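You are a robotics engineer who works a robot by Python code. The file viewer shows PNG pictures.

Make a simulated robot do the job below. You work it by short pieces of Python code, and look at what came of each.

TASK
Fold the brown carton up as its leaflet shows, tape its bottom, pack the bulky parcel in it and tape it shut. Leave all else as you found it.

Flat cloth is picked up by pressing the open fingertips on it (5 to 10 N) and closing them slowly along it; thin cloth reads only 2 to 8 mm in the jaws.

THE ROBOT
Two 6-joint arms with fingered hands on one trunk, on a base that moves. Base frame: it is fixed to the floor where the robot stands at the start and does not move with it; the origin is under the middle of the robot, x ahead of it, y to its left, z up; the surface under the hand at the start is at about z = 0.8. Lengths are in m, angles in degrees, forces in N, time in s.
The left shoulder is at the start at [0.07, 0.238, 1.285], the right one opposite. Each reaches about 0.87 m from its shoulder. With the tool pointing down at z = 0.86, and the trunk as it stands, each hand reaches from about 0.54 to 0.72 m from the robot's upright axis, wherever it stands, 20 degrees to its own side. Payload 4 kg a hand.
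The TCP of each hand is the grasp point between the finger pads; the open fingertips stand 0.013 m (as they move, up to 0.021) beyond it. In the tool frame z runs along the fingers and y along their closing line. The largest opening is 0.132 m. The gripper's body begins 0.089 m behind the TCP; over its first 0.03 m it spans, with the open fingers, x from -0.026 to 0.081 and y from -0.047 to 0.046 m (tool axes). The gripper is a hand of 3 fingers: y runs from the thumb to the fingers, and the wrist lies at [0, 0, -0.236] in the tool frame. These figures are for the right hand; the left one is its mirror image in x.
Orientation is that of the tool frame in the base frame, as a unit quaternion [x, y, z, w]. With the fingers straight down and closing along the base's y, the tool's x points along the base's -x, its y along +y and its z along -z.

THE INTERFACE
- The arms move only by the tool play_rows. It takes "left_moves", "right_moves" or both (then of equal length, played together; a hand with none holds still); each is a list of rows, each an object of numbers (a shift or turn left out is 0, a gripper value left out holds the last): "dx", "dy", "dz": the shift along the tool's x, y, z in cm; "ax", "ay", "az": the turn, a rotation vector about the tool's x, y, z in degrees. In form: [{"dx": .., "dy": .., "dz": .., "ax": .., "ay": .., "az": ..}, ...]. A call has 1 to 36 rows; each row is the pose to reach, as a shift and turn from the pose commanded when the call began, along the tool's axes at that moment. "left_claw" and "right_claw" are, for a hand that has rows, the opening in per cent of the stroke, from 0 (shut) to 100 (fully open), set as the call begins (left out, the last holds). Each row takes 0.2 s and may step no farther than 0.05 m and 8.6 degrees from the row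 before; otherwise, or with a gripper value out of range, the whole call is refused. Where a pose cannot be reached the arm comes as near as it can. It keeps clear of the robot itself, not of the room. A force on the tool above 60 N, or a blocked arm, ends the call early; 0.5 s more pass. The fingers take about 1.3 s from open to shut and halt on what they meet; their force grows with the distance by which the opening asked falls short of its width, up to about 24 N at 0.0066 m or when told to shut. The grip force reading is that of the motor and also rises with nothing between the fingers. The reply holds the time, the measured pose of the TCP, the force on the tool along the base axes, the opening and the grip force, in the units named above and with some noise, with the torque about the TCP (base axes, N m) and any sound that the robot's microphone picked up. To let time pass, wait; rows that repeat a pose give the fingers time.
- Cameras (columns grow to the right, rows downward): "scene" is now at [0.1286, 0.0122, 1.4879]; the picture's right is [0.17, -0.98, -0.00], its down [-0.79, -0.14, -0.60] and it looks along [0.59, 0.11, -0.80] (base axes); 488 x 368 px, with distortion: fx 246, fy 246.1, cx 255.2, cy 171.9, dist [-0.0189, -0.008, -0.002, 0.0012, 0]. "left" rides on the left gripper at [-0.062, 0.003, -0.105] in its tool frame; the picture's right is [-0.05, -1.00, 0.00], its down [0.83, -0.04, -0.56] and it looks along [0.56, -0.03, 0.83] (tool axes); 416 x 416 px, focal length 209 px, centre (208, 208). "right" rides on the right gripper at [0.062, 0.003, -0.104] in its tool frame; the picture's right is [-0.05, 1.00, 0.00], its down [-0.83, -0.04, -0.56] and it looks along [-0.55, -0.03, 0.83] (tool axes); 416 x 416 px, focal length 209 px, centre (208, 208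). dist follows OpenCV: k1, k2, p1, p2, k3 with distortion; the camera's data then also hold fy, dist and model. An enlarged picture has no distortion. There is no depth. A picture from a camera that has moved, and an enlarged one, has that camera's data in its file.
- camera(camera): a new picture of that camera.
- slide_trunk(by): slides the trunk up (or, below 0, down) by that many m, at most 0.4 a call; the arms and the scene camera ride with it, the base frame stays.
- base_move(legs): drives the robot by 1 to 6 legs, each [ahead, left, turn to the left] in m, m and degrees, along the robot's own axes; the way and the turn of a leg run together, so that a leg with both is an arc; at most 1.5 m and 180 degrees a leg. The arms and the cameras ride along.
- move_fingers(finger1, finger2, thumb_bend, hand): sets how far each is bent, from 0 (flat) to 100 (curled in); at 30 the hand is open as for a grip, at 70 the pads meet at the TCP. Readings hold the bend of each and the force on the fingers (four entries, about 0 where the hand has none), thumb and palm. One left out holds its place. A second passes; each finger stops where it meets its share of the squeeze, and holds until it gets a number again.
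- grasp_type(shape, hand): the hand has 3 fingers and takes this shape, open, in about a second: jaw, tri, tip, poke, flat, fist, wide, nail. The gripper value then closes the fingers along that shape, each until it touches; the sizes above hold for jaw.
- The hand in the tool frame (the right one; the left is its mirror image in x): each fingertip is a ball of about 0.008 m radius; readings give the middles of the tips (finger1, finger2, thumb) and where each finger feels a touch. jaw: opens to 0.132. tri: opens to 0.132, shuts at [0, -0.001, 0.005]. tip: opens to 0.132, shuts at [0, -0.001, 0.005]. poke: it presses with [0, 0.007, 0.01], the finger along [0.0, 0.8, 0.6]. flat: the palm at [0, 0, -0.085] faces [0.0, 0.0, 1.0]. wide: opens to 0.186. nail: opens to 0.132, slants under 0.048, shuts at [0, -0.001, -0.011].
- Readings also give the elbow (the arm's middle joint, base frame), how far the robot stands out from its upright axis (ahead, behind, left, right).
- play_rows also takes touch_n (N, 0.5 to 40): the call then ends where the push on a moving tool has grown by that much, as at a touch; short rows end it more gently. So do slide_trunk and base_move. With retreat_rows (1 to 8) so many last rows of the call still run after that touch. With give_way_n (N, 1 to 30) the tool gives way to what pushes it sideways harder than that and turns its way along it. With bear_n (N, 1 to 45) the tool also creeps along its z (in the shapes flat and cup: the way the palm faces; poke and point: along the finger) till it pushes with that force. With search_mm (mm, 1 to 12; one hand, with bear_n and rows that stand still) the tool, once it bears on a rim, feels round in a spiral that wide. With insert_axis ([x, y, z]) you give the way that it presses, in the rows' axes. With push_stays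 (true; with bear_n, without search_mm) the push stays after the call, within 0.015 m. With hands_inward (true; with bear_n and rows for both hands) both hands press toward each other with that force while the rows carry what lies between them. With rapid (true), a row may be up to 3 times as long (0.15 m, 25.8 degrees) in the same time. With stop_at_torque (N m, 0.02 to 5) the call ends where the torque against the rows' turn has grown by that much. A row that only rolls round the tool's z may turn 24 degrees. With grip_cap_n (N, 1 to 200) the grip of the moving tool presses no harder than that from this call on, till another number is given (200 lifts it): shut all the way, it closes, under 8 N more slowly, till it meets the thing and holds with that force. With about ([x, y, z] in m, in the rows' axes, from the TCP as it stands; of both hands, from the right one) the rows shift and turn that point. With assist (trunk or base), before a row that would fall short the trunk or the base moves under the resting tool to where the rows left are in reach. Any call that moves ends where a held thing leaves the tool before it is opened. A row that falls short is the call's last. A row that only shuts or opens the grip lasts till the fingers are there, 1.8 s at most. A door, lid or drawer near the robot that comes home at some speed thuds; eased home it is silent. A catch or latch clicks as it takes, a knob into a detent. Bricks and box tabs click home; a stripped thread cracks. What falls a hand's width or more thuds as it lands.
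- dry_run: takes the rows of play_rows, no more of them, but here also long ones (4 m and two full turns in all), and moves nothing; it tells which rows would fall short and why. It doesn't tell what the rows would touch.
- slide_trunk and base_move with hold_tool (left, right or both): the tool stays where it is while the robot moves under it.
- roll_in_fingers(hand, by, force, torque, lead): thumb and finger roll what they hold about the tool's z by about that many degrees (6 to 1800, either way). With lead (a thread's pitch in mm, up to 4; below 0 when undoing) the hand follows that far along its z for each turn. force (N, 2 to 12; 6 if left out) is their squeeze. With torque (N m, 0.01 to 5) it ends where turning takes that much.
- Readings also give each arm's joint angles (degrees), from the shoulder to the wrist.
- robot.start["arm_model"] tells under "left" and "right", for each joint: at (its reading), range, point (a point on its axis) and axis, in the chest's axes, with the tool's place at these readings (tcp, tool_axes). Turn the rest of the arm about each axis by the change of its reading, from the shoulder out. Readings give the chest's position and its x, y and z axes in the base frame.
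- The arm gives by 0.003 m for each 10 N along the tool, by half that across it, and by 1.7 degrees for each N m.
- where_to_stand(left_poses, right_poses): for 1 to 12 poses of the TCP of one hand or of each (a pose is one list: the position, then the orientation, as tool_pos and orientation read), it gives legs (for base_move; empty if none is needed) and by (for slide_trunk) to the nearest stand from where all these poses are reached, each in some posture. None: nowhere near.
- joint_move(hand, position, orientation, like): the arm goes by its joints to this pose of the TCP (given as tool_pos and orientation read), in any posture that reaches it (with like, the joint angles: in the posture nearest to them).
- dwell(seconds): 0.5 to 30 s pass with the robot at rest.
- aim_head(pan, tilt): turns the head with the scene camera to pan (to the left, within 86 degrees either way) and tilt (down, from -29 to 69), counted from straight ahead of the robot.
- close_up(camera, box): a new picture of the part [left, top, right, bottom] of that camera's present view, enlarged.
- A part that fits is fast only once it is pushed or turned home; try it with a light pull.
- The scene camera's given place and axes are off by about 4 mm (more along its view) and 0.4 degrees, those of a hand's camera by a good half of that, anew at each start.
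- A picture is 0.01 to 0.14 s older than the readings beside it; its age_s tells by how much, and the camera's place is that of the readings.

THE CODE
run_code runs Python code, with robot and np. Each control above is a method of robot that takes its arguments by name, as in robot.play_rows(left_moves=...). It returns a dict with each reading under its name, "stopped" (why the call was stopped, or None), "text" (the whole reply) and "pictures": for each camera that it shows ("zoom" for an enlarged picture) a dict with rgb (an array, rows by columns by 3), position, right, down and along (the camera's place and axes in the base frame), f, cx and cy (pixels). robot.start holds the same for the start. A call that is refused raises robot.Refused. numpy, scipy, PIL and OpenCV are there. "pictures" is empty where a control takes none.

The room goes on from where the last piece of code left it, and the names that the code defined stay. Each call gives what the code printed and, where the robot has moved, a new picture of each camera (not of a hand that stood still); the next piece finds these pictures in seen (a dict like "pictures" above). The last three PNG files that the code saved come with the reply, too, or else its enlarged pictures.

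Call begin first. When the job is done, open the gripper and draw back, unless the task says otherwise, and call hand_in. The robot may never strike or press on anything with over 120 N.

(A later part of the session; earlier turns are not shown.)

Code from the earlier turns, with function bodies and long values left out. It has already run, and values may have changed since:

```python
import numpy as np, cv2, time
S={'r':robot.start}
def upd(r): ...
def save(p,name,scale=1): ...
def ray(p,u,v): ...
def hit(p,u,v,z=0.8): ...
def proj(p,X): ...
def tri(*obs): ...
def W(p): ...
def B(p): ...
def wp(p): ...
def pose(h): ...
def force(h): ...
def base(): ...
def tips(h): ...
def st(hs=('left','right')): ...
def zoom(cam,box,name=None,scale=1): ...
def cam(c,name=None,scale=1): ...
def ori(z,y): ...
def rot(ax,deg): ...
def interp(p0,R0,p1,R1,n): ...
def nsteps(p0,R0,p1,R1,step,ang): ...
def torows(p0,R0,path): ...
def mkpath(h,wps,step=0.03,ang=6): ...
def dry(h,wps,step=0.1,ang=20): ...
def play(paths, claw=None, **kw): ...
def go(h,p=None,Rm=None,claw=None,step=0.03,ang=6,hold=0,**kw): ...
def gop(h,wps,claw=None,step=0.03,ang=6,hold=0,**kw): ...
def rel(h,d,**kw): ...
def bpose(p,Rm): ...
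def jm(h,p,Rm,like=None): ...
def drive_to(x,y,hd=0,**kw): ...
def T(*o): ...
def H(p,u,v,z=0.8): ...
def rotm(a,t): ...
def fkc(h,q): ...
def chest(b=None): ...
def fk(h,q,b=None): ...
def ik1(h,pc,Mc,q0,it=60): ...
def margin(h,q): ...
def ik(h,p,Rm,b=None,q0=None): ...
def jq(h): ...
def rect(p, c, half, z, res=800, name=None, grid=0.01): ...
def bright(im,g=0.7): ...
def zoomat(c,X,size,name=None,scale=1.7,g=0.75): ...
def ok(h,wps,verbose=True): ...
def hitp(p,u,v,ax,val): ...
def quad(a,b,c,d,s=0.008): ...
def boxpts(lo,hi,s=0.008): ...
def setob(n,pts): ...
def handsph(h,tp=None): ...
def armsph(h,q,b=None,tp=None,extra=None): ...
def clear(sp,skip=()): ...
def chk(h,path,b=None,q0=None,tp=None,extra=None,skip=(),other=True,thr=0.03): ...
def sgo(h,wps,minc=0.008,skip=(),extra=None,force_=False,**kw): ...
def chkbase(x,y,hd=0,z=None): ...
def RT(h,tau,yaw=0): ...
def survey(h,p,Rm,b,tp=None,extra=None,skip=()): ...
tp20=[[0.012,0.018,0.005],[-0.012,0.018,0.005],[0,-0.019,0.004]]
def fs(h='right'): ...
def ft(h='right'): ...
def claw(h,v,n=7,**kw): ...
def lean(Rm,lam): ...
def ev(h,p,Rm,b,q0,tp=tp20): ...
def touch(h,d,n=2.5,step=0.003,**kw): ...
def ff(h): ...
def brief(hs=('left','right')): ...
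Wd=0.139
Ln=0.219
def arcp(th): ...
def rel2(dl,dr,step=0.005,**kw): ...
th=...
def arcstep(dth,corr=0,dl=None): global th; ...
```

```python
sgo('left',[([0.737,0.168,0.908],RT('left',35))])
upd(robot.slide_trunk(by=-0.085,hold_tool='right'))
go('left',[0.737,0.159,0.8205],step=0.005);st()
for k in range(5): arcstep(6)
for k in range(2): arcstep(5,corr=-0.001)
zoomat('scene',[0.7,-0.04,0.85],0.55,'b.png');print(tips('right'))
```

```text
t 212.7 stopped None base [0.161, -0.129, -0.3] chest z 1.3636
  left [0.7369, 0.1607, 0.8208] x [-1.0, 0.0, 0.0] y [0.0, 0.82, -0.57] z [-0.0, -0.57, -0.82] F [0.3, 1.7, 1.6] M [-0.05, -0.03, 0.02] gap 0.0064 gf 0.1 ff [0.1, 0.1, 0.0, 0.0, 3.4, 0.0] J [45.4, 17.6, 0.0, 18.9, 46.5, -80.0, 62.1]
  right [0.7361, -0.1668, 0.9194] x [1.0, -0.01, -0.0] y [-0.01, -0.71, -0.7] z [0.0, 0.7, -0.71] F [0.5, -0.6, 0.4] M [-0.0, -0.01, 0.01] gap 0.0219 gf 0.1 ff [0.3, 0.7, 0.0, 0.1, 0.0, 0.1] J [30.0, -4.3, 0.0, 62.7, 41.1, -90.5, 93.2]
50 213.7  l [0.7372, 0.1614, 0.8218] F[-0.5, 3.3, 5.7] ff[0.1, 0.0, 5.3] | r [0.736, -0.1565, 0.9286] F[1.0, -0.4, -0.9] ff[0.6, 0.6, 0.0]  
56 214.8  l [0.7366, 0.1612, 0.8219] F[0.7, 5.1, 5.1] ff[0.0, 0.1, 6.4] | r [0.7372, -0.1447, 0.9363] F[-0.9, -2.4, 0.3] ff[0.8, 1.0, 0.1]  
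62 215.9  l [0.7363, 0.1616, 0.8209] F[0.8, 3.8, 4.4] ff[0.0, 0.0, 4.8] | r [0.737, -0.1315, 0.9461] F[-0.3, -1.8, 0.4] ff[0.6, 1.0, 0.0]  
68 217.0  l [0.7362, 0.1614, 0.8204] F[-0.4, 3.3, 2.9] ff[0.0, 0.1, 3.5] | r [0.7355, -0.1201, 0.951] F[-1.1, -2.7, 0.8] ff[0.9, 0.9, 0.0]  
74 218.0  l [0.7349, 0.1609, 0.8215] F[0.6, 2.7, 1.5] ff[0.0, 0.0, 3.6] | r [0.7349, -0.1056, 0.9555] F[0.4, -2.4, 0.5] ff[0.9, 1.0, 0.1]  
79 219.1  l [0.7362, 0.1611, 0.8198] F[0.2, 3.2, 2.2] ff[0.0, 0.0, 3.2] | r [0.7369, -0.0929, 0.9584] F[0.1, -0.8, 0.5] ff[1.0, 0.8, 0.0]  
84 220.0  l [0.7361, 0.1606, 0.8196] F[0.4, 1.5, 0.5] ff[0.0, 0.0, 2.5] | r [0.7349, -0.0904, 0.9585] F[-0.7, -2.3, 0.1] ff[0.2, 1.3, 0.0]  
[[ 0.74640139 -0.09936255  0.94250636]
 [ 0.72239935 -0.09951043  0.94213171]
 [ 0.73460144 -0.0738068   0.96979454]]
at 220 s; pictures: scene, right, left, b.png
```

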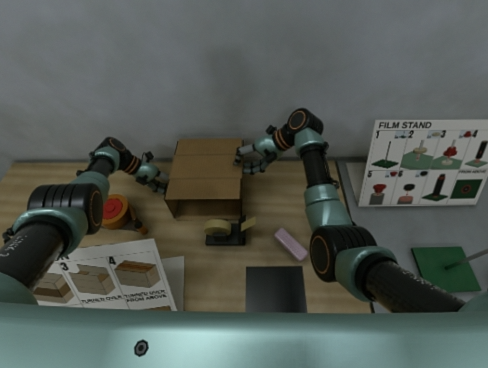

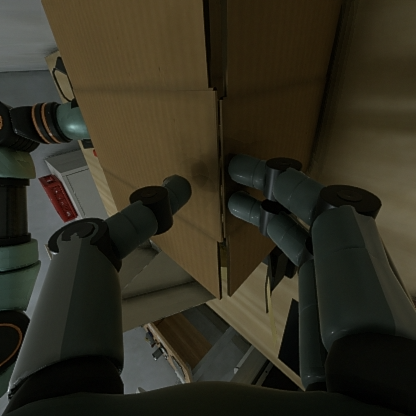

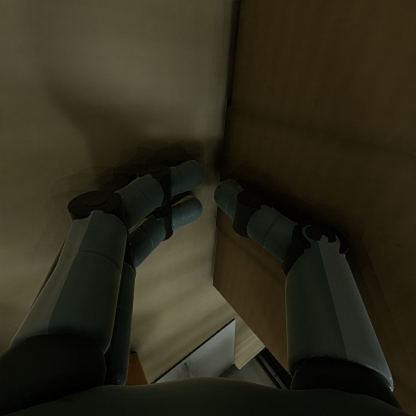

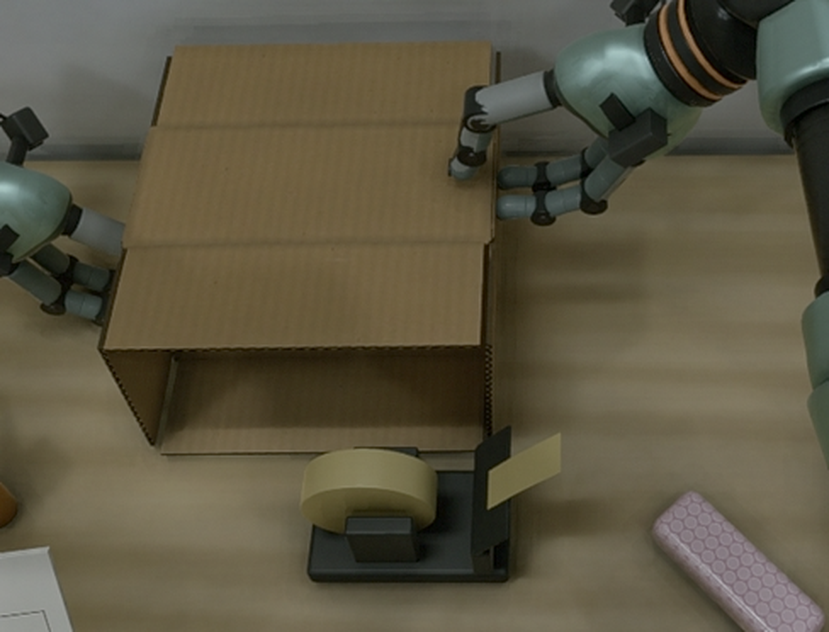

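```python
print([l for l in S['r']['text'].split('\n') if not l.startswith(('left_','right_'))]);st()
print(dry('right',[(pose('right')[0]+[0,0.002,-0.02],None),(pose('right')[0]+[0,0.05,-0.02],None)],0.01))
```

```text
['t: 220.0', "right hand out of reach, approached as far as the arm can: row 2 (row 2: the arm would meet the robot's body; short by 0.005 m and 0.0 degrees)", "right joints allow a turn about the tool's z of: [70.0, 0.0]", 'trunk travel left (down, up): [-0.811, 0.129]', 'robot x, y, heading: [0.1991, -0.0543, 23.3]', 'stands out: [0.662, 0.25, 0.49, 0.303]', 'chest position: [0.2024, -0.0507, 1.3635]', 'chest axes: [[0.9192, 0.3937, -0.0031], [-0.3937, 0.9192, -0.0009], [0.0025, 0.002, 1.0]]', 'head pan, tilt: [0.0, 55.0]']
t 220.0 stopped None base [0.161, -0.129, -0.3] chest z 1.3635
  left [0.7361, 0.1606, 0.8196] x [-1.0, 0.0, 0.0] y [0.0, 0.82, -0.57] z [-0.0, -0.57, -0.82] F [0.4, 1.5, 0.5] M [-0.04, 0.01, 0.0] gap 0.0056 gf 0.1 ff [0.0, 0.0, 0.0, 0.0, 2.5, 0.0] J [45.3, 17.6, 0.0, 18.9, 46.5, -80.0, 62.0]
  right [0.7349, -0.0904, 0.9585] x [1.0, -0.01, -0.0] y [-0.01, -0.71, -0.71] z [0.0, 0.71, -0.71] F [-0.7, -2.3, 0.1] M [-0.04, -0.02, 0.04] gap 0.0212 gf 0.0 ff [0.2, 1.3, 0.1, 0.0, 0.0, 0.0] J [31.3, -13.8, 0.0, 65.9, 32.8, -91.6, 99.3]
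right hand would fall short: row 4, 5, 6, 7, 8 (row 4: the arm would meet the robot's body; short by 0.008 m and 0.0 degrees; the last pose is in reach with the trunk moved by 0.1 m; with assist the robot looks for a place from which the rows are in reach)
right fingertips at the last pose, as now bent (base frame): [[0.705, 0.254, 0.921], [0.683, 0.244, 0.921], [0.684, 0.273, 0.949]]
at 220 s; pictures: scene
```

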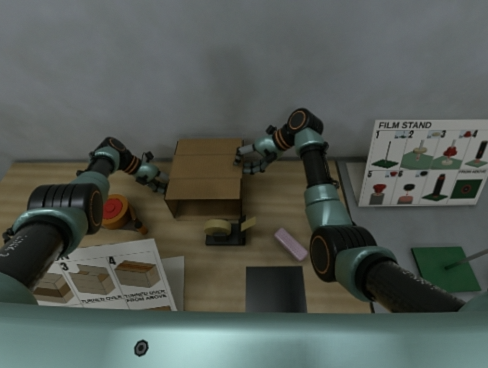

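```python
def notes():
    return [l for l in S['r']['text'].split('\n') if ('reach' in l or 'sound' in l or 'heard' in l or 'left the' in l)]
def brief(hs=('left','right')):
    if isinstance(hs,str): hs=(hs,)
    print(S['r']['t'],'|'.join(' %s %s F%s ff%s '%(h[0],np.round(pose(h)[0],4).tolist(),np.round(force(h),1).tolist(),[ff(h)[i] for i in (0,1,4)]) for h in hs),(S['r']['stopped'] or '')[:70],notes() or '')
for b in [(0.161,-0.129,0,1.3635),(0.161,-0.06,0,1.3635),(0.161,-0.06,0,1.385),(0.161,-0.06,0,1.395),(0.14,-0.06,0,1.37),(0.161,-0.02,0,1.395),(0.161,-0.02,0,1.405)]:
    e,q,d,n=ev('left',*pose('left'),b,jq('left'))
    e2,q2,d2,n2=ev('right',[0.735,-0.02,0.93],pose('right')[1],b,jq('right'))
    print(b,round(e,4),np.round(q),round(d,3),n,'|',round(e2,4),np.round(q2))
```

```text
(0.161, -0.129, 0, 1.3635) 0.0075 [ 46.  17.   0.  17.  46. -79.  62.] 0.043 gun | 0.0 [ 36. -19.   0.  51.  29. -80.  98.]
(0.161, -0.06, 0, 1.3635) 0.0001 [ 40.  11.   0.  31.  43. -81.  71.] 0.017 leaflet | 0.0 [ 32. -12.   0.  59.  34. -87.  96.]
(0.161, -0.06, 0, 1.385) 0.0021 [ 48.  10.   0.  11.  44. -72.  63.] 0.042 gun | 0.0001 [ 33. -12.   0.  54.  35. -83.  94.]
(0.161, -0.06, 0, 1.395) 0.0092 [ 43.  10.   0.  19.  43. -74.  66.] 0.042 gun | 0.0 [ 33. -12.   0.  51.  35. -82.  92.]
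(0.14, -0.06, 0, 1.37) 0.0117 [ 43.  10.   0.  26.  42. -78.  70.] 0.029 leaflet | 0.0 [ 38. -11.   0.  48.  36. -82.  94.]
(0.161, -0.02, 0, 1.395) 0.002 [ 48.   7.   0.  11.  42. -69.  65.] 0.042 gun | 0.0 [ 32.  -8.   0.  54.  39. -85.  91.]
(0.161, -0.02, 0, 1.405) 0.0093 [ 51.   7.   0.   2.  43. -65.  62.] 0.043 gun | 0.0 [ 33.  -7.   0.  52.  39. -83.  90.]
at 220 s; pictures: none, as the robot has not moved
```

```python
upd(robot.base_move(legs=[[0,0.04,0]],hold_tool='both'));brief()
upd(robot.slide_trunk(by=0.01,hold_tool='both'));brief()
upd(robot.base_move(legs=[[0,0.035,0]],hold_tool='both'));st()
print(clear(armsph('left',jq('left'))))
touch('right',[0,0.006,-0.028],n=4,step=0.003);brief();print(tips('right'))
zoomat('scene',[0.7,-0.04,0.85],0.55,'b.png');
```

```text
222.2  l [0.7352, 0.158, 0.8197] F[0.7, 1.2, -0.7] ff[0.0, 0.0, 1.3] | r [0.736, -0.0911, 0.958] F[0.1, -0.8, -0.2] ff[0.4, 1.0, 0.0]   
222.9  l [0.735, 0.1583, 0.8198] F[0.9, 2.6, 0.4] ff[0.0, 0.1, 2.0] | r [0.7359, -0.091, 0.9576] F[0.8, -1.7, -0.2] ff[0.4, 1.2, 0.0]   
t 225.0 stopped None base [0.164, -0.056, -0.3] chest z 1.3733
  left [0.7359, 0.157, 0.8197] x [-1.0, 0.0, 0.01] y [-0.0, 0.82, -0.57] z [-0.01, -0.57, -0.82] F [-0.4, 1.1, 0.3] M [0.0, 0.0, 0.0] gap 0.0062 gf 0.1 ff [0.0, 0.1, 0.1, 0.1, 0.8, 0.1] J [36.4, 11.1, 0.0, 35.7, 43.9, -81.0, 72.7]
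  right [0.7349, -0.0919, 0.9573] x [1.0, -0.01, -0.0] y [-0.01, -0.71, -0.7] z [0.0, 0.7, -0.71] F [0.0, -1.0, -0.9] M [0.01, 0.01, 0.03] gap 0.0216 gf 0.1 ff [0.1, 0.7, 0.0, 0.0, 0.1, 0.1] J [29.8, -4.7, 0.0, 68.5, 40.9, -94.7, 97.0]
{'leaflet': 0.012209734098357239, 'disp': 0.16955285447393362, 'case': 0.3702962439526482, 'parcel': 0.45586397602929796, 'gun': 0.043880137572098146, 'film': 0.6279694297818289, 'wall': 0.06711600594647318, 'table': 0.003689810178191477}
227.0  l [0.7354, 0.1578, 0.8205] F[0.1, 1.5, -0.6] ff[0.0, 0.0, 1.8] | r [0.7348, -0.0908, 0.9443] F[1.0, -1.0, 1.5] ff[0.4, 1.2, 1.1]  stopped in row 7 (right hand): the force on the tool changed by as muc 
[[ 0.74638614 -0.10093806  0.92703026]
 [ 0.72308424 -0.10096844  0.92674589]
 [ 0.73457928 -0.07420613  0.95558498]]
at 227 s; pictures: scene, right, b.png
```

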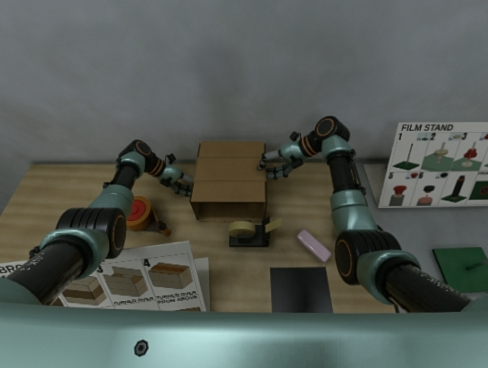

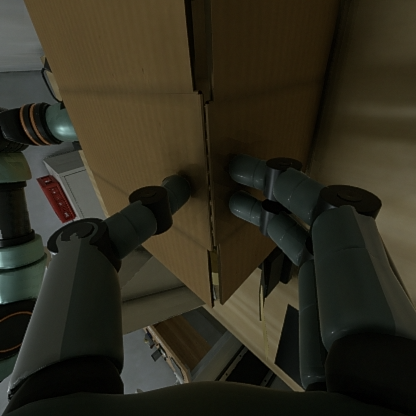

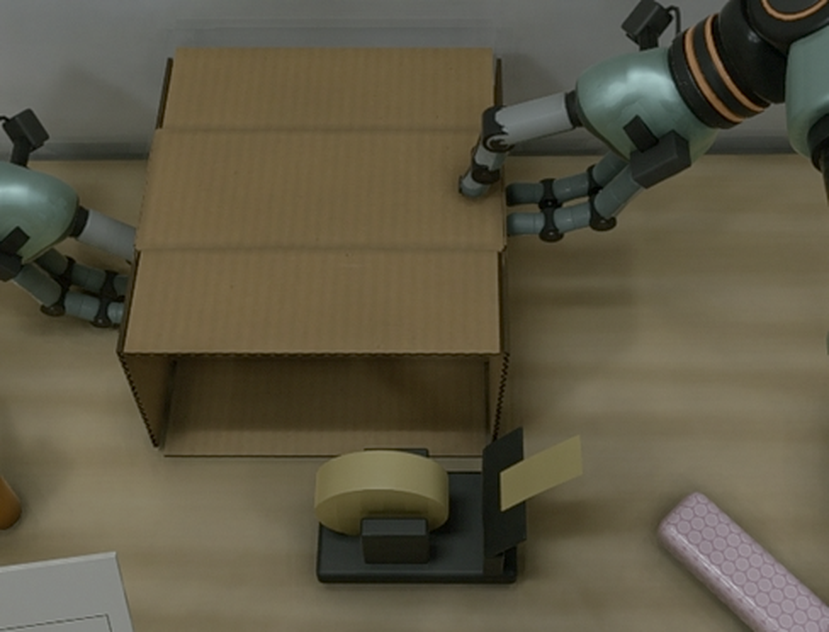

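```python
rel('right',[0,0.003,-0.003]);brief()
rel('right',[0,0.002,-0.002]);brief()
rel('left',[0,0.012,0.002]);brief()
upd(robot.slide_trunk(by=0.06,hold_tool='right'));brief()
sgo('left',[([0.745,0.26,0.92],None),([0.74,0.28,1.02],None)],step=0.02);brief()
th=88;Wd=0.143
for k in range(3):
    t=np.radians(th);rad=np.array([0,-np.cos(t),np.sin(t)]);fr=force('right')@rad
    arcstep(6,corr=float(np.clip((fr-6)*0.0005,-0.002,0.003)))
zoomat('scene',[0.7,0.0,0.85],0.55,'b.png');
```

```text
227.5  l [0.7358, 0.1587, 0.821] F[0.5, 4.4, 1.0] ff[0.0, 0.0, 3.9] | r [0.7344, -0.0887, 0.943] F[-0.4, -4.7, 4.7] ff[1.2, 1.8, 3.3]   
228.2  l [0.7344, 0.1598, 0.8206] F[1.4, 5.8, 0.1] ff[0.0, 0.1, 5.9] | r [0.7349, -0.0863, 0.943] F[-0.4, -5.7, 6.6] ff[0.5, 3.9, 5.4]   
229.6  l [0.7339, 0.1707, 0.8223] F[-0.3, 0.3, -0.4] ff[0.1, 0.1, 0.1] | r [0.7347, -0.086, 0.9427] F[-0.3, -0.5, 7.3] ff[0.1, 2.0, 6.7]   
231.3  l [0.7329, 0.171, 0.8822] F[-0.4, 0.9, 0.0] ff[0.0, 0.0, 0.0] | r [0.735, -0.0859, 0.9425] F[-1.4, -1.5, 7.1] ff[0.7, 2.8, 6.9]   
{'err': np.float64(1.3859), 'marg': np.float64(0.0), 'q': [31.0, 46.0, 0.0, 3.0, -164.0, -115.0, 58.0], 'near': {'leaflet': -0.0}}
Traceback (most recent call last):
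  File "code52", line 5, in <module>
    sgo('left',[([0.745,0.26,0.92],None),([0.74,0.28,1.02],None)],step=0.02);brief()
    ~~~^^^^^^^^^^^^^^^^^^^^^^^^^^^^^^^^^^^^^^^^^^^^^^^^^^^^^^^^^^^^^^^^^^^^^
  File "code20", line 59, in sgo
    if not force_ and (bad or not ok(h,wps)): print(c); raise RuntimeError('not safe / reachable')
                                                        ^^^^^^^^^^^^^^^^^^^^^^^^^^^^^^^^^^^^^^^^^^
RuntimeError: not safe / reachable
at 231 s; pictures: scene, right, left
```

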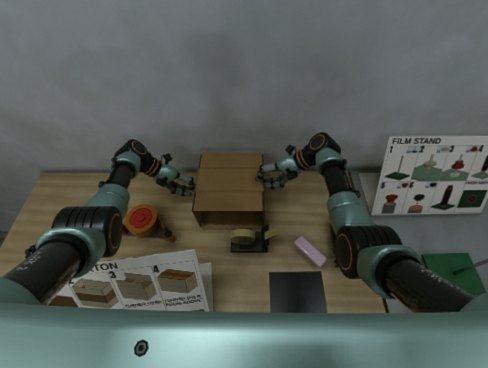

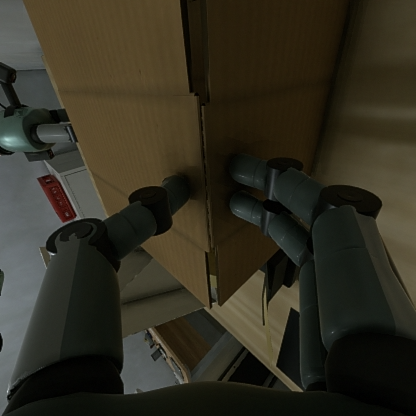

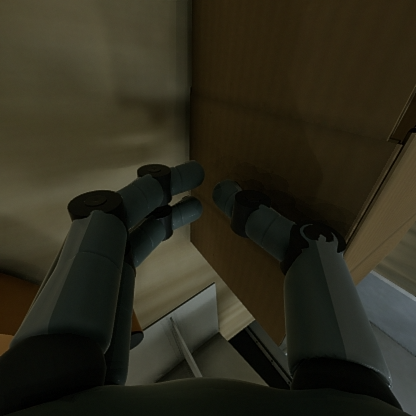

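```python
sgo('left',[([0.735,0.18,0.93],None),([0.735,0.26,1.03],None)],step=0.02);brief()
th=89;Wd=0.143
for k in range(3):
    t=np.radians(th);rad=np.array([0,-np.cos(t),np.sin(t)]);fr=force('right')@rad
    arcstep(6,corr=float(np.clip((fr-6)*0.0005,-0.002,0.003)))
zoomat('scene',[0.7,0.0,0.85],0.55,'b.png');
```

```text
233.9  l [0.7361, 0.2613, 1.031] F[0.6, -0.5, -1.2] ff[0.0, 0.1, 0.1] | r [0.7346, -0.0845, 0.9418] F[-0.7, -1.1, 5.7] ff[1.3, 1.9, 6.5]   
95 234.8  l [0.7373, 0.2588, 1.031] F[-0.0, -0.1, -0.2] ff[0.0, 0.0, 0.1] | r [0.7347, -0.0703, 0.942] F[-0.4, -1.1, 4.7] ff[0.6, 2.9, 4.2]   
101 236.1  l [0.7373, 0.259, 1.0311] F[-0.4, -0.2, -0.1] ff[0.1, 0.1, 0.1] | r [0.7354, -0.0536, 0.9369] F[0.9, 0.0, 2.7] ff[0.2, 1.9, 3.7]   
107 237.3  l [0.7373, 0.2591, 1.031] F[-0.1, 0.0, -0.8] ff[0.0, 0.0, 0.0] | r [0.7364, -0.0409, 0.9313] F[-1.0, -1.4, 2.6] ff[1.5, 0.0, 1.9]
at 237 s; pictures: scene, right, left, b.png
```

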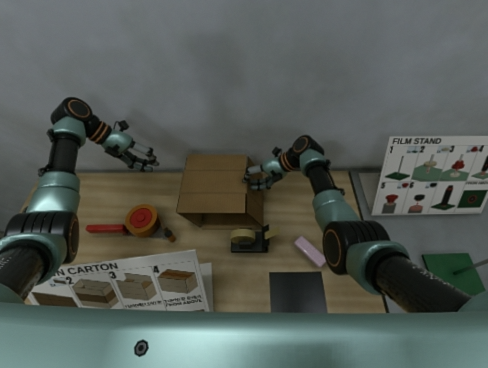

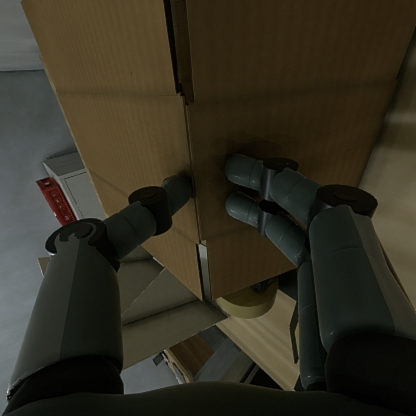

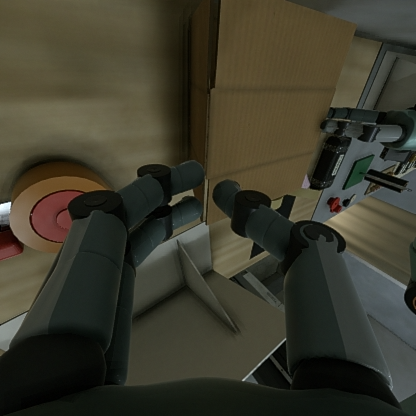

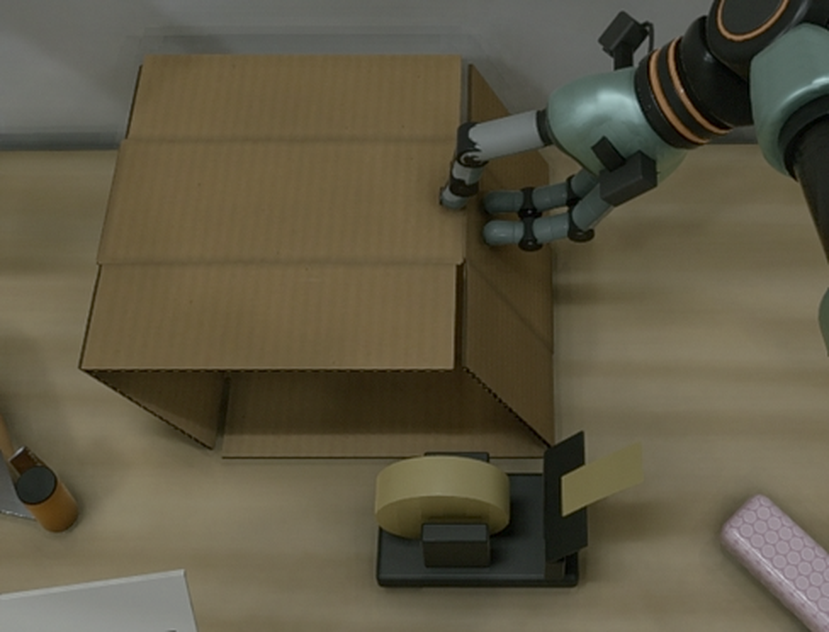

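```python
Z=zoomat('scene',[0.7,0.0,0.85],0.55)
def HP(p,u,v,ax,val):
    s=p.get('scale',1);return np.round(hitp(p,u/s,v/s,ax,val),4)
a=HP(Z,222,457,2,0.803);print(a);X0=a[0]
pts=[HP(Z,*uv,0,X0) for uv in [(82,370),(455,369),(466,368),(550,444),(212,447)]];print(pts)
d=pts[2]-pts[3];print(np.degrees(np.arctan2(d[2],-d[1])));d=pts[0]-pts[4];print(np.degrees(np.arctan2(d[2],-d[1])))
for k in range(4): arcstep(-6,corr=0.003)
rel('right',[0,-0.02,0.02]);brief()
Z=zoomat('scene',[0.7,0.0,0.85],0.55,'b.png');
```

```text
[0.6225 0.1287 0.803 ]
[array([0.6225, 0.1856, 0.9346]), array([ 0.6225, -0.0278,  0.9329]), array([ 0.6225, -0.0341,  0.9341]), array([ 0.6225, -0.0852,  0.8212]), array([0.6225, 0.1322, 0.8198])]
114.35212243563092
114.9458137232038
101 238.6  l [0.7376, 0.259, 1.0309] F[0.3, -0.7, -0.3] ff[0.0, 0.0, 0.0] | r [0.7356, -0.0486, 0.9347] F[-0.1, 0.0, 1.1] ff[0.0, 0.0, 0.9]  stopped in row 4 (right hand): the held thing left the tool; the comma ['stopped in row 4 (right hand): the held thing left the tool; the commanded pose is now the measured one']
95 239.7  l [0.7373, 0.259, 1.031] F[0.3, -0.3, -0.1] ff[0.0, 0.0, 0.2] | r [0.7354, -0.0627, 0.941] F[0.1, -1.3, 0.6] ff[0.1, 0.0, 0.9]   
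89 240.9  l [0.7375, 0.2588, 1.0309] F[-0.1, 0.4, 0.4] ff[0.0, 0.0, 0.0] | r [0.7361, -0.0781, 0.9448] F[0.7, 0.1, -0.2] ff[0.0, 0.0, 0.3]   
83 241.9  l [0.7375, 0.2589, 1.0308] F[-0.2, 0.3, -0.6] ff[0.0, 0.0, 0.0] | r [0.7345, -0.0933, 0.946] F[-0.1, -1.2, -0.1] ff[0.1, 0.1, 0.0]   
242.7  l [0.7374, 0.2588, 1.0309] F[1.5, 0.3, -0.5] ff[0.0, 0.0, 0.0] | r [0.7341, -0.1147, 0.9665] F[-0.7, -0.1, 0.3] ff[0.1, 0.1, 0.0]
at 243 s; pictures: scene, right, b.png
```

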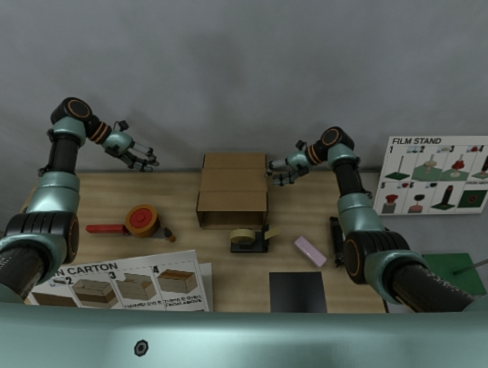

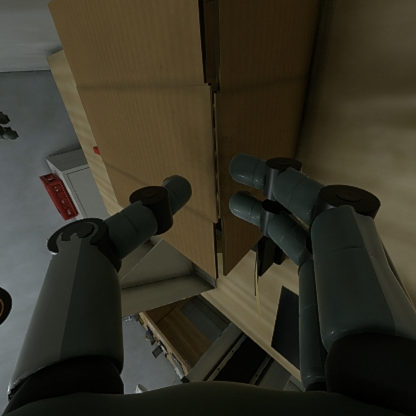

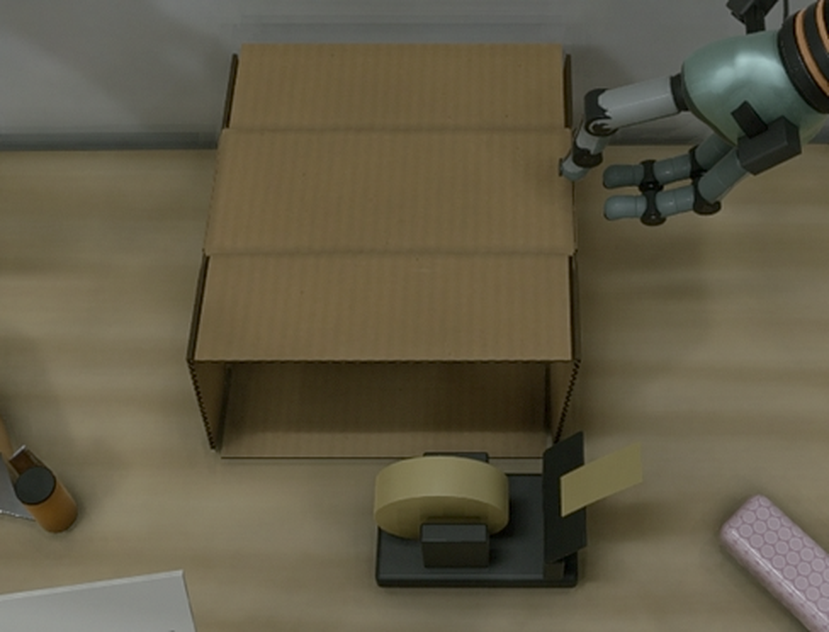

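```python
pts=[HP(Z,*uv,0,X0) for uv in [(190,358),(213,449),(578,359),(556,446),(196,360),(571,360),(221,457)]];print(np.array(pts))
d=pts[2]-pts[3];print(np.degrees(np.arctan2(d[2],-d[1])));d=pts[0]-pts[1];print(np.degrees(np.arctan2(d[2],-d[1])))
for uv in [(196,360),(571,360),(207,254),(574,254),(222,128),(568,129),(241,44),(563,44)]: print(HP(Z,*uv,2,0.9485))
upd(robot.dwell(seconds=5))
Z2=zoomat('scene',[0.7,0.0,0.85],0.55,'b.png');
```

```text
[[ 0.6225  0.1206  0.9499]
 [ 0.6225  0.1318  0.8172]
 [ 0.6225 -0.0981  0.9455]
 [ 0.6225 -0.0894  0.8184]
 [ 0.6225  0.1177  0.9473]
 [ 0.6225 -0.0942  0.9443]
 [ 0.6225  0.129   0.8036]]
86.08420970743074
85.17561823152141
[0.6219 0.1174 0.9485]
[ 0.6205 -0.094   0.9485]
[0.6909 0.1196 0.9485]
[ 0.6894 -0.0981  0.9485]
[0.7829 0.1214 0.9485]
[ 0.7807 -0.0975  0.9485]
[0.8513 0.1167 0.9485]
[ 0.8499 -0.0964  0.9485]
at 248 s; pictures: scene, b.png
```

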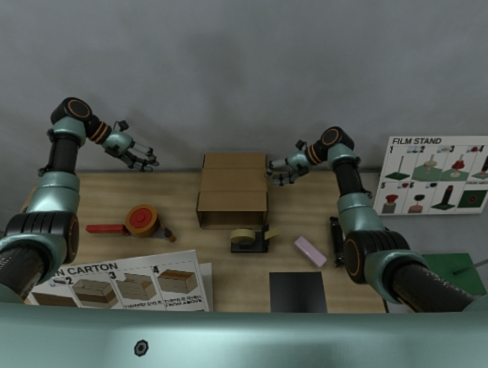

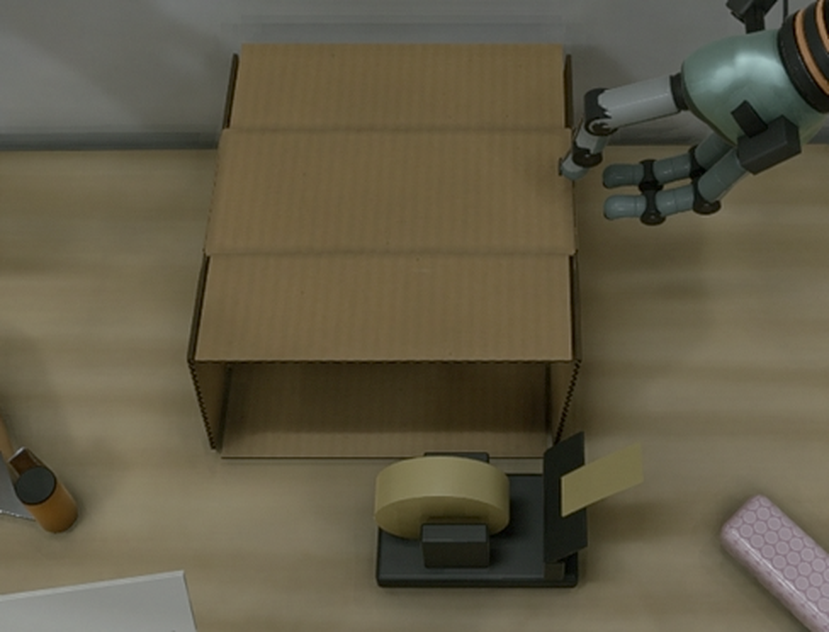

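```python
Rr=RT('right',32)
def tcp_for(h,i,X,Rm): return np.array(X)-Rm.apply(np.array(S['r'][h+'_fingertips'][i]))
def thumbp(th,dz=0): 
    t=np.radians(th);return np.array([0.735,-0.088-0.148*np.cos(t)+0.016,0.80+0.148*np.sin(t)+0.008+dz])
path=[(tcp_for('right',2,thumbp(t),Rr),Rr) for t in (86,100,110,120)]
print(dry('right',path,0.02))
go('right',tcp_for('right',2,thumbp(85.5,0.008),Rr),Rr,step=0.01)
touch('right',[0,0,-0.015],n=3);brief('right');print(tips('right'))
rel('right',[0,0,-0.004]);brief('right')
th=85.5;Wd=0.146
for k,dth in enumerate((8,8,6,6,3,3)):
    t=np.radians(th);rad=np.array([0,-np.cos(t),np.sin(t)]);fr=force('right')@rad
    arcstep(dth,corr=float(np.clip((fr-6)*0.0005,-0.002,0.003)))
Z=zoomat('scene',[0.7,0.0,0.85],0.55,'b.png');
```

```text
right hand would fall short: row 6, 7, 8 (row 6: the arm would meet the robot's body; short by 0.005 m and 0.0 degrees; the last pose is in reach with the trunk moved by 0.05 m; with assist the robot looks for a place from which the rows are in reach)
right fingertips at the last pose, as now bent (base frame): [[0.696, 0.273, 0.915], [0.674, 0.264, 0.915], [0.672, 0.297, 0.936]]
250.3  r [0.7355, -0.0995, 0.9471] F[-1.1, -1.5, 1.5] ff[0.1, 0.0, 1.7]  stopped in row 5 (right hand): the force on the tool changed by as muc 
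[[ 0.74747846 -0.11340687  0.93246104]
 [ 0.72347895 -0.11269941  0.93231014]
 [ 0.73480536 -0.08056456  0.9538843 ]]
250.9  r [0.7349, -0.1, 0.946] F[0.1, -0.2, 5.7] ff[0.1, 0.1, 5.4]   
93.5 252.3  l [0.7366, 0.2607, 1.0318] F[-0.7, -0.6, -0.2] ff[0.1, 0.0, 0.0] | r [0.7361, -0.0787, 0.9471] F[-0.9, -0.5, 6.3] ff[0.0, 0.0, 6.8]   
101.5 253.8  l [0.7363, 0.2602, 1.0309] F[-0.4, 0.4, -0.4] ff[0.1, 0.0, 0.0] | r [0.7345, -0.0591, 0.9443] F[-0.8, 1.7, 6.2] ff[0.0, 0.1, 6.0]   
107.5 255.0  l [0.7364, 0.2601, 1.0308] F[0.5, 0.3, -0.4] ff[0.0, 0.0, 0.0] | r [0.7349, -0.0426, 0.9398] F[-0.6, 1.4, 7.0] ff[0.1, 0.1, 6.2]   
113.5 255.7  l [0.736, 0.2601, 1.031] F[0.7, -0.1, 0.1] ff[0.1, 0.1, 0.0] | r [0.7344, -0.0384, 0.9378] F[-1.1, 1.5, 5.8] ff[0.2, 0.5, 5.6]   ["right hand out of reach, approached as far as the arm can: row 3 (row 3: the arm would meet the robot's body; short by 0.006 m and 0.0 degrees)"]
116.5 256.2  l [0.7363, 0.26, 1.031] F[0.4, 0.7, -0.4] ff[0.0, 0.0, 0.0] | r [0.7345, -0.0384, 0.9378] F[-0.8, 0.1, 6.2] ff[0.1, 0.1, 5.6]   ["right hand out of reach, approached as far as the arm can: row 1 (row 1: the arm would meet the robot's body; short by 0.004 m and 0.0 degrees)"]
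119.5 256.5  l [0.7364, 0.2599, 1.031] F[-0.4, -0.0, 0.5] ff[0.0, 0.0, 0.0] | r [0.7344, -0.0383, 0.9377] F[-1.0, 1.4, 6.0] ff[0.0, 0.2, 5.7]   ["right hand out of reach, approached as far as the arm can: row 1 (row 1: the arm would meet the robot's body; short by 0.004 m and 0.0 degrees)"]
at 257 s; pictures: scene, right, b.png
```

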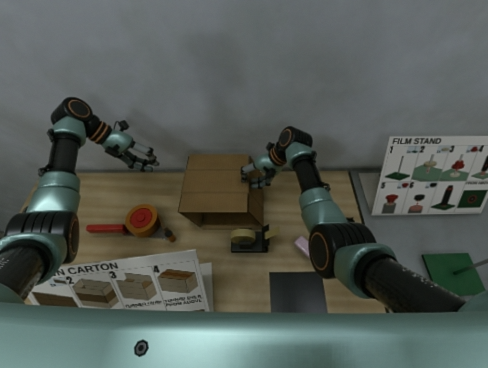

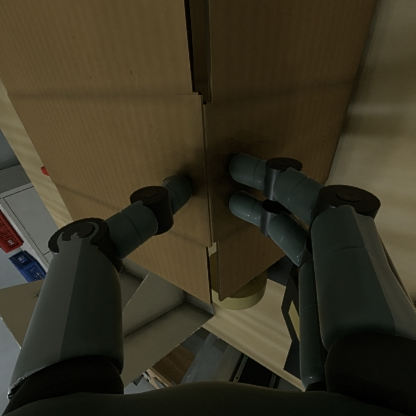

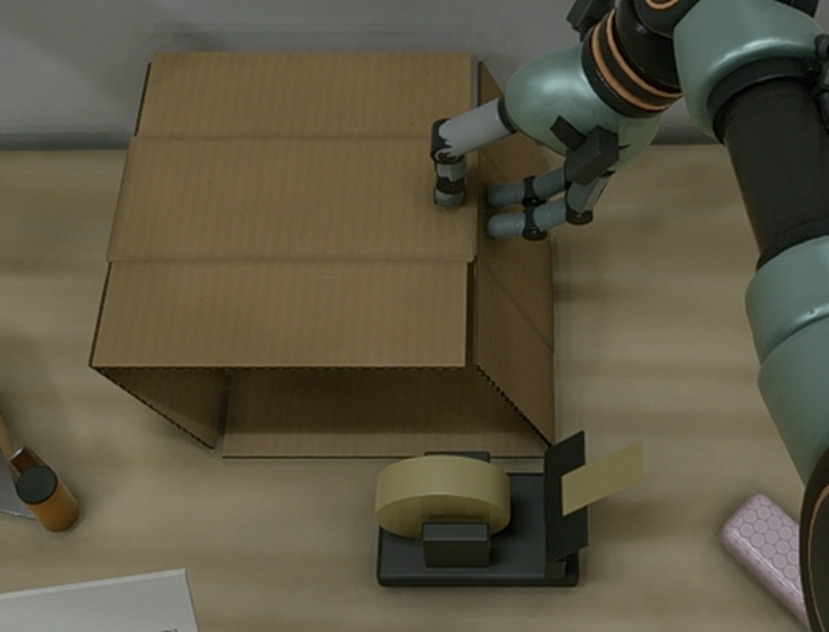

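```python
b=base();print(chkbase(b[0],b[1]+0.055,b[2]))
upd(robot.base_move(legs=[[0,0.055,0]],hold_tool='right'));brief('right')
def angle_at(Z,a,b):
    d=HP(Z,*a,0,X0)-HP(Z,*b,0,X0);return np.degrees(np.arctan2(d[2],-d[1]))
print(angle_at(Z,(477,366),(551,444)),angle_at(Z,(92,366),(212,447)))
p=pose('right')[0]
tgt=np.array([0.7345,-0.0383,0.9377])+Wd*np.array([0,np.cos(np.radians(111.5))-np.cos(np.radians(119.5)),np.sin(np.radians(119.5))-np.sin(np.radians(111.5))])
go('right',tgt,step=0.004);brief('right')
Z=zoomat('scene',[0.7,0.0,0.85],0.55,'b.png');
```

```text
{}
258.8  r [0.7344, -0.0387, 0.9373] F[-0.9, 0.9, 6.1] ff[0.0, 0.0, 6.0]   
111.45847909380304 111.19744746662477
260.4  r [0.7358, -0.0211, 0.9291] F[-0.7, -1.1, 2.3] ff[0.1, 1.1, 0.3]
at 260 s; pictures: scene, right, left, b.png
```

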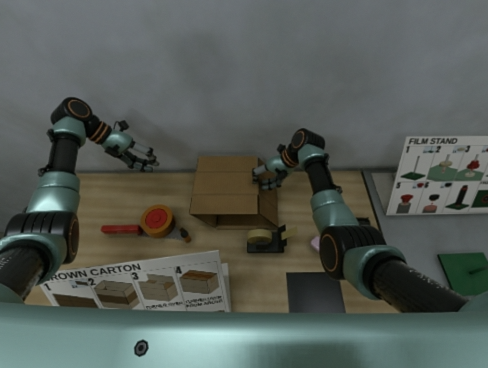

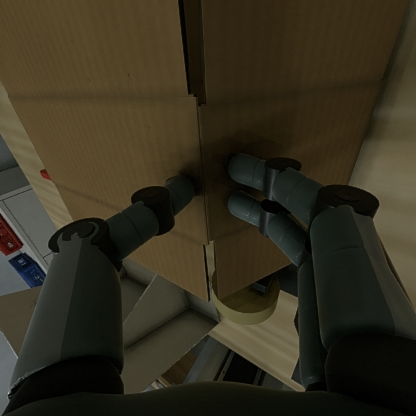

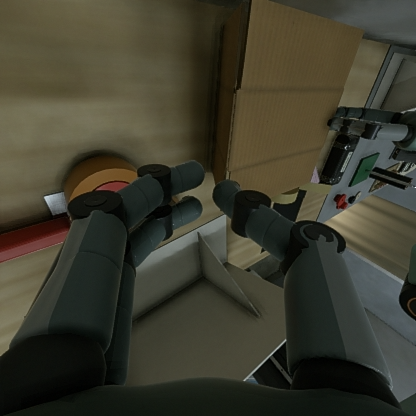

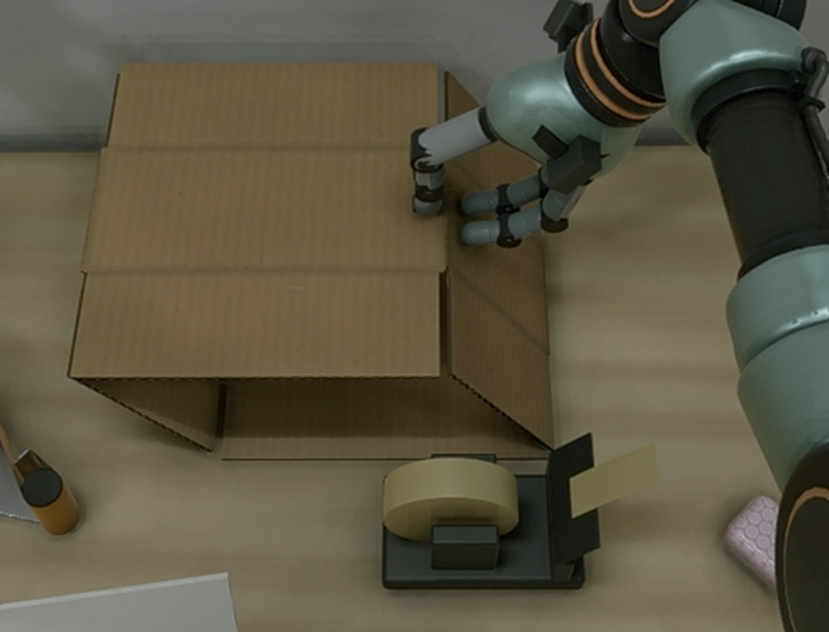

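```python
print(angle_at(Z,(451,373),(551,446)),angle_at(Z,(70,375),(211,449)))
th=120
for k in range(5): arcstep(-7,corr=0.002)
rel('right',[0,-0.03,0.04]);brief('right')
Z=zoomat('scene',[0.7,0.0,0.85],0.55,'b.png');
```

```text
121.02505180637692 120.67599267869305
113 261.7  l [0.738, 0.3135, 1.0308] F[0.4, -0.1, 0.3] ff[0.1, 0.1, 0.0] | r [0.7364, -0.0371, 0.9384] F[-0.0, -1.1, 0.6] ff[0.3, 0.1, 0.1]   
106 262.8  l [0.738, 0.3135, 1.0308] F[-0.2, 0.1, -0.9] ff[0.1, 0.1, 0.0] | r [0.7362, -0.0517, 0.9463] F[-0.9, 0.0, 0.2] ff[0.2, 0.0, 0.0]   
99 264.1  l [0.738, 0.3134, 1.0308] F[0.2, 0.1, -0.5] ff[0.0, 0.0, 0.0] | r [0.7364, -0.0702, 0.9528] F[-0.4, -0.2, 0.6] ff[0.0, 0.1, 0.0]   
92 265.3  l [0.738, 0.3132, 1.0308] F[0.3, -0.3, 0.3] ff[0.1, 0.1, 0.0] | r [0.7354, -0.0869, 0.9578] F[0.3, 0.9, 0.9] ff[0.0, 0.0, 0.0]   
85 266.6  l [0.7381, 0.3132, 1.0308] F[-0.4, 0.5, 0.2] ff[0.1, 0.0, 0.0] | r [0.7353, -0.1046, 0.958] F[-0.5, 0.9, 0.1] ff[0.1, 0.0, 0.1]   
267.5  r [0.734, -0.1347, 0.9991] F[0.1, 0.1, 0.7] ff[0.0, 0.0, 0.0]
at 268 s; pictures: scene, right, b.png
```

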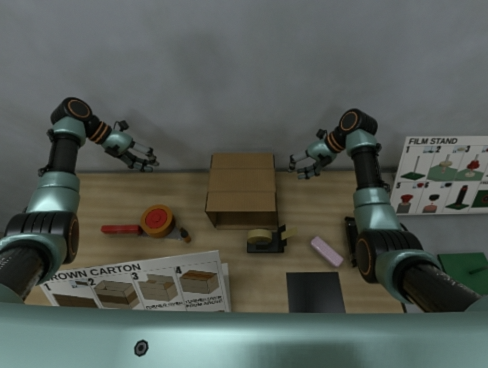

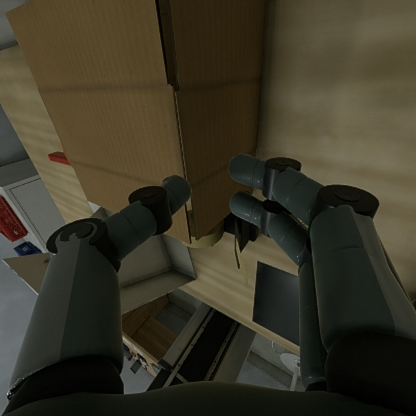

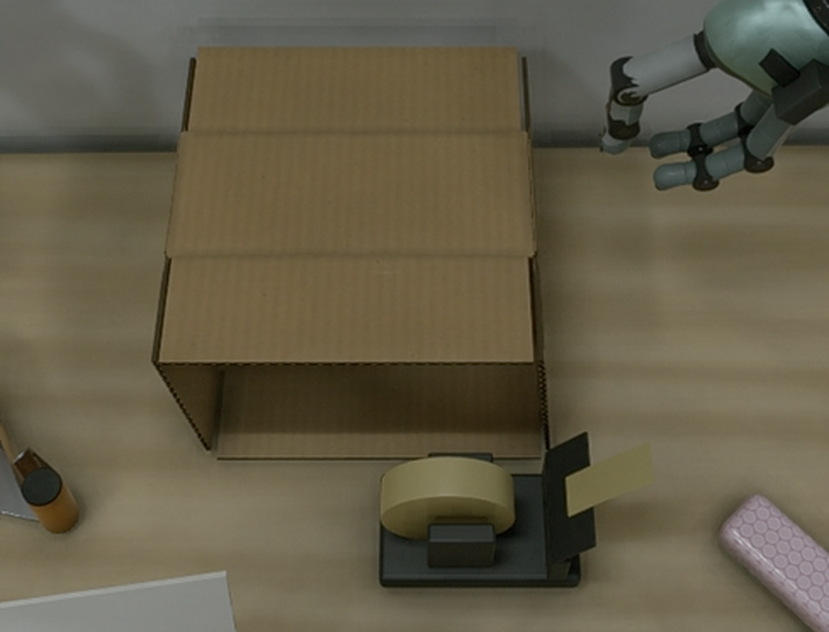

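```python
print(angle_at(Z,(540,362),(548,447)),angle_at(Z,(155,360),(208,448)))
for uv in [(161,362),(533,362),(167,257),(535,257),(180,131),(530,131),(198,48),(518,48)]: print(HP(Z,*uv,2,0.948))
print(HP(Z,218,458,2,0.803),HP(Z,208,448,0,X0))
```

```text
96.46981998517317 95.64054943215683
[0.6216 0.1443 0.948 ]
[ 0.6199 -0.0666  0.948 ]
[0.6903 0.1479 0.948 ]
[ 0.6885 -0.0716  0.948 ]
[0.7827 0.1491 0.948 ]
[ 0.7809 -0.0736  0.948 ]
[0.8506 0.1437 0.948 ]
[ 0.8489 -0.0693  0.948 ]
[0.6222 0.1305 0.803 ] [0.6225 0.1349 0.8193]
at 268 s; pictures: none, as the robot has not moved
```

```python
setob('carton',boxpts((0.62,-0.09,0.8),(0.852,0.152,0.95)))
sgo('right',[([0.70,-0.2,1.08],RT('right',40))])
upd(robot.slide_trunk(by=1.48-S['r']['chest position'][2]))
RG=ori([0,0,-1],[-1,0,0])
for b in [(0.1,0.17,0,1.47),(0.07,0.17,0,1.47),(0.05,0.17,0,1.45),(0.07,0.1,0,1.47)]:
    print(b,survey('left',[0.607,0.415,0.828],RG,b,tp20),survey('left',[0.607,0.415,1.0],RG,b,tp20))
st()
```

```text
(0.1, 0.17, 0, 1.47) [] []
(0.07, 0.17, 0, 1.47) [] []
(0.05, 0.17, 0, 1.45) [] []
(0.07, 0.1, 0, 1.47) [] []
t 270.1 stopped None base [0.162, -0.002, -0.2] chest z 1.4791
  left [0.7379, 0.313, 1.0765] x [-1.0, 0.01, 0.01] y [0.0, 0.82, -0.57] z [-0.01, -0.57, -0.82] F [-0.3, 0.5, -0.2] M [0.01, -0.03, -0.02] gap 0.0045 gf 0.1 ff [0.0, 0.0, 0.1, 0.1, 0.1, 0.1] J [35.6, 25.4, 0.0, 59.6, 55.4, -103.2, 84.1]
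  right [0.701, -0.2001, 1.1243] x [1.0, -0.0, -0.0] y [-0.0, -0.77, -0.64] z [-0.0, 0.64, -0.77] F [0.6, -0.7, 0.1] M [0.03, 0.02, 0.05] gap 0.0217 gf 0.0 ff [0.0, 0.1, 0.0, 0.1, 0.0, 0.0] J [26.7, 16.5, 0.0, 84.9, 58.0, -107.9, 102.8]
at 270 s; pictures: scene, right, left
```

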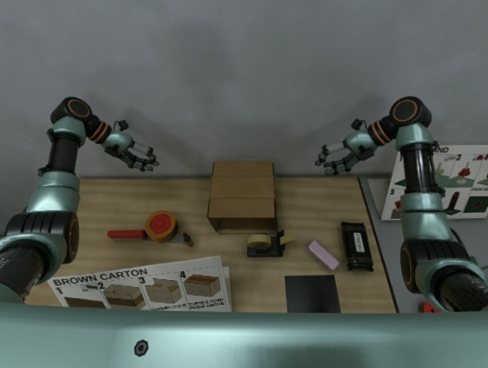

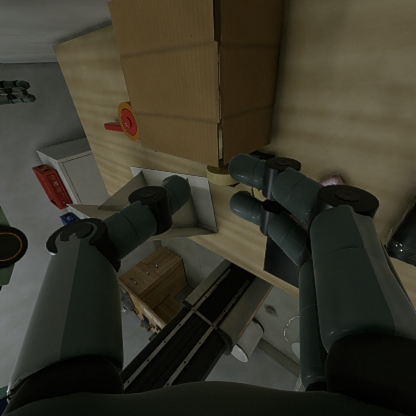

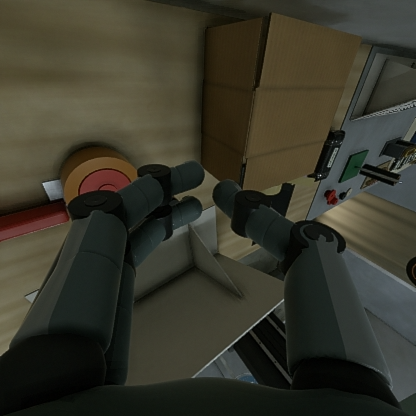

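```python
def jchk(h,q1,extra=None,skip=(),thr=0.04):
    q0=jq(h);best={};o='left' if h=='right' else 'right';osp=armsph(o,jq(o))
    for k in np.linspace(0,1,30):
        sp=armsph(h,q0+(np.array(q1,float)-q0)*k,extra=extra);d=clear(sp,skip)
        d['other']=float((np.linalg.norm(sp[:,None,:3]-osp[None,:,:3],axis=2)-sp[:,3:4]-osp[None,:,3]).min())
        for n,v in d.items(): best[n]=min(best.get(n,9),v)
    return {k:round(v,3) for k,v in best.items() if v<thr}
def jgo(h,q1,extra=None,skip=(),minc=0.015):
    c=jchk(h,q1,extra,skip)
    if any(v<minc for v in c.values()): print(c);raise RuntimeError('joint path not clear')
    p,Rm,_=fk(h,np.array(q1,float));return jm(h,p,Rm,like=q1)
def pgo(h,p,Rm,like=None,extra=None,skip=(),minc=0.015):
    sols=ik(h,p,Rm);like=jq(h) if like is None else np.array(like,float)
    q=min(sols,key=lambda s:np.abs(s-like).sum());c=jchk(h,q,extra,skip)
    if any(v<minc for v in c.values()): print(q,c);raise RuntimeError('joint path not clear')
    return jm(h,p,Rm,like=q)
PARKL=[8,22,0,122,20,-55,90];PARKR=[8,22,0,122,20,-55,90]
print(fk('left',np.array(PARKL,float))[0],jchk('left',PARKL))
jgo('left',PARKL);st()
upd(robot.aim_head(pan=50,tilt=45))
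Q3=cam('scene');save(bright(Q3['rgb']),'a.png',1.6)
```

```text
[0.79244551 0.26735867 1.28788916] {}
Traceback (most recent call last):
  File "code61", line 19, in <module>
    jgo('left',PARKL);st()
    ~~~^^^^^^^^^^^^^^
  File "code61", line 11, in jgo
    p,Rm,_=fk(h,np.array(q1,float));return jm(h,p,Rm,like=q1)
                                           ~~^^^^^^^^^^^^^^^^
  File "code8", line 89, in jm
    return upd(robot.joint_move(hand=h,position=a[:3],orientation=a[3:],**kw))
               ~~~~~~~~~~~~~~~~^^^^^^^^^^^^^^^^^^^^^^^^^^^^^^^^^^^^^^^^^^^^^^
Refused: it found no way there; nothing moved
at 270 s; pictures: scene
```

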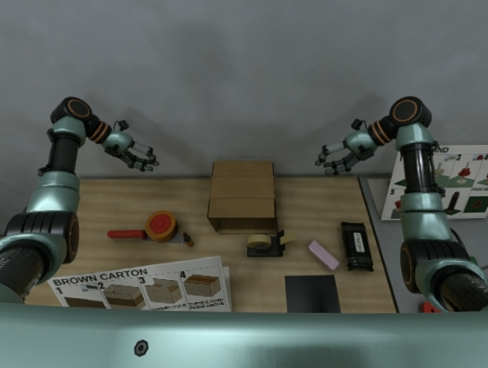

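```python
p,Rm,pts=fk('left',np.array(PARKL,float));print(p,Rm.as_matrix().round(2),pts.round(2))
print(dry('left',[(p,Rm)],0.05,10));print(chk('left',mkpath('left',[(p,Rm)])))
```

```text
[0.79244551 0.26735867 1.28788916] [[-0.28  0.18  0.94]
 [ 0.15  0.98 -0.14]
 [-0.95  0.11 -0.3 ]] [[0.23 0.17 1.48]
 [0.24 0.24 1.48]
 [0.31 0.36 1.19]
 [0.4  0.34 1.23]
 [0.57 0.3  1.36]
 [0.62 0.29 1.34]]
every row is in reach
left fingertips at the last pose, as now bent (base frame): [[0.624, 0.573, 1.299], [0.616, 0.574, 1.277], [0.624, 0.552, 1.286]]
{'err': np.float64(0.0), 'marg': np.float64(14.3), 'q': [8.0, 22.0, 0.0, 122.0, 20.0, -55.0, 90.0], 'near': {}}
at 270 s; pictures: scene
```

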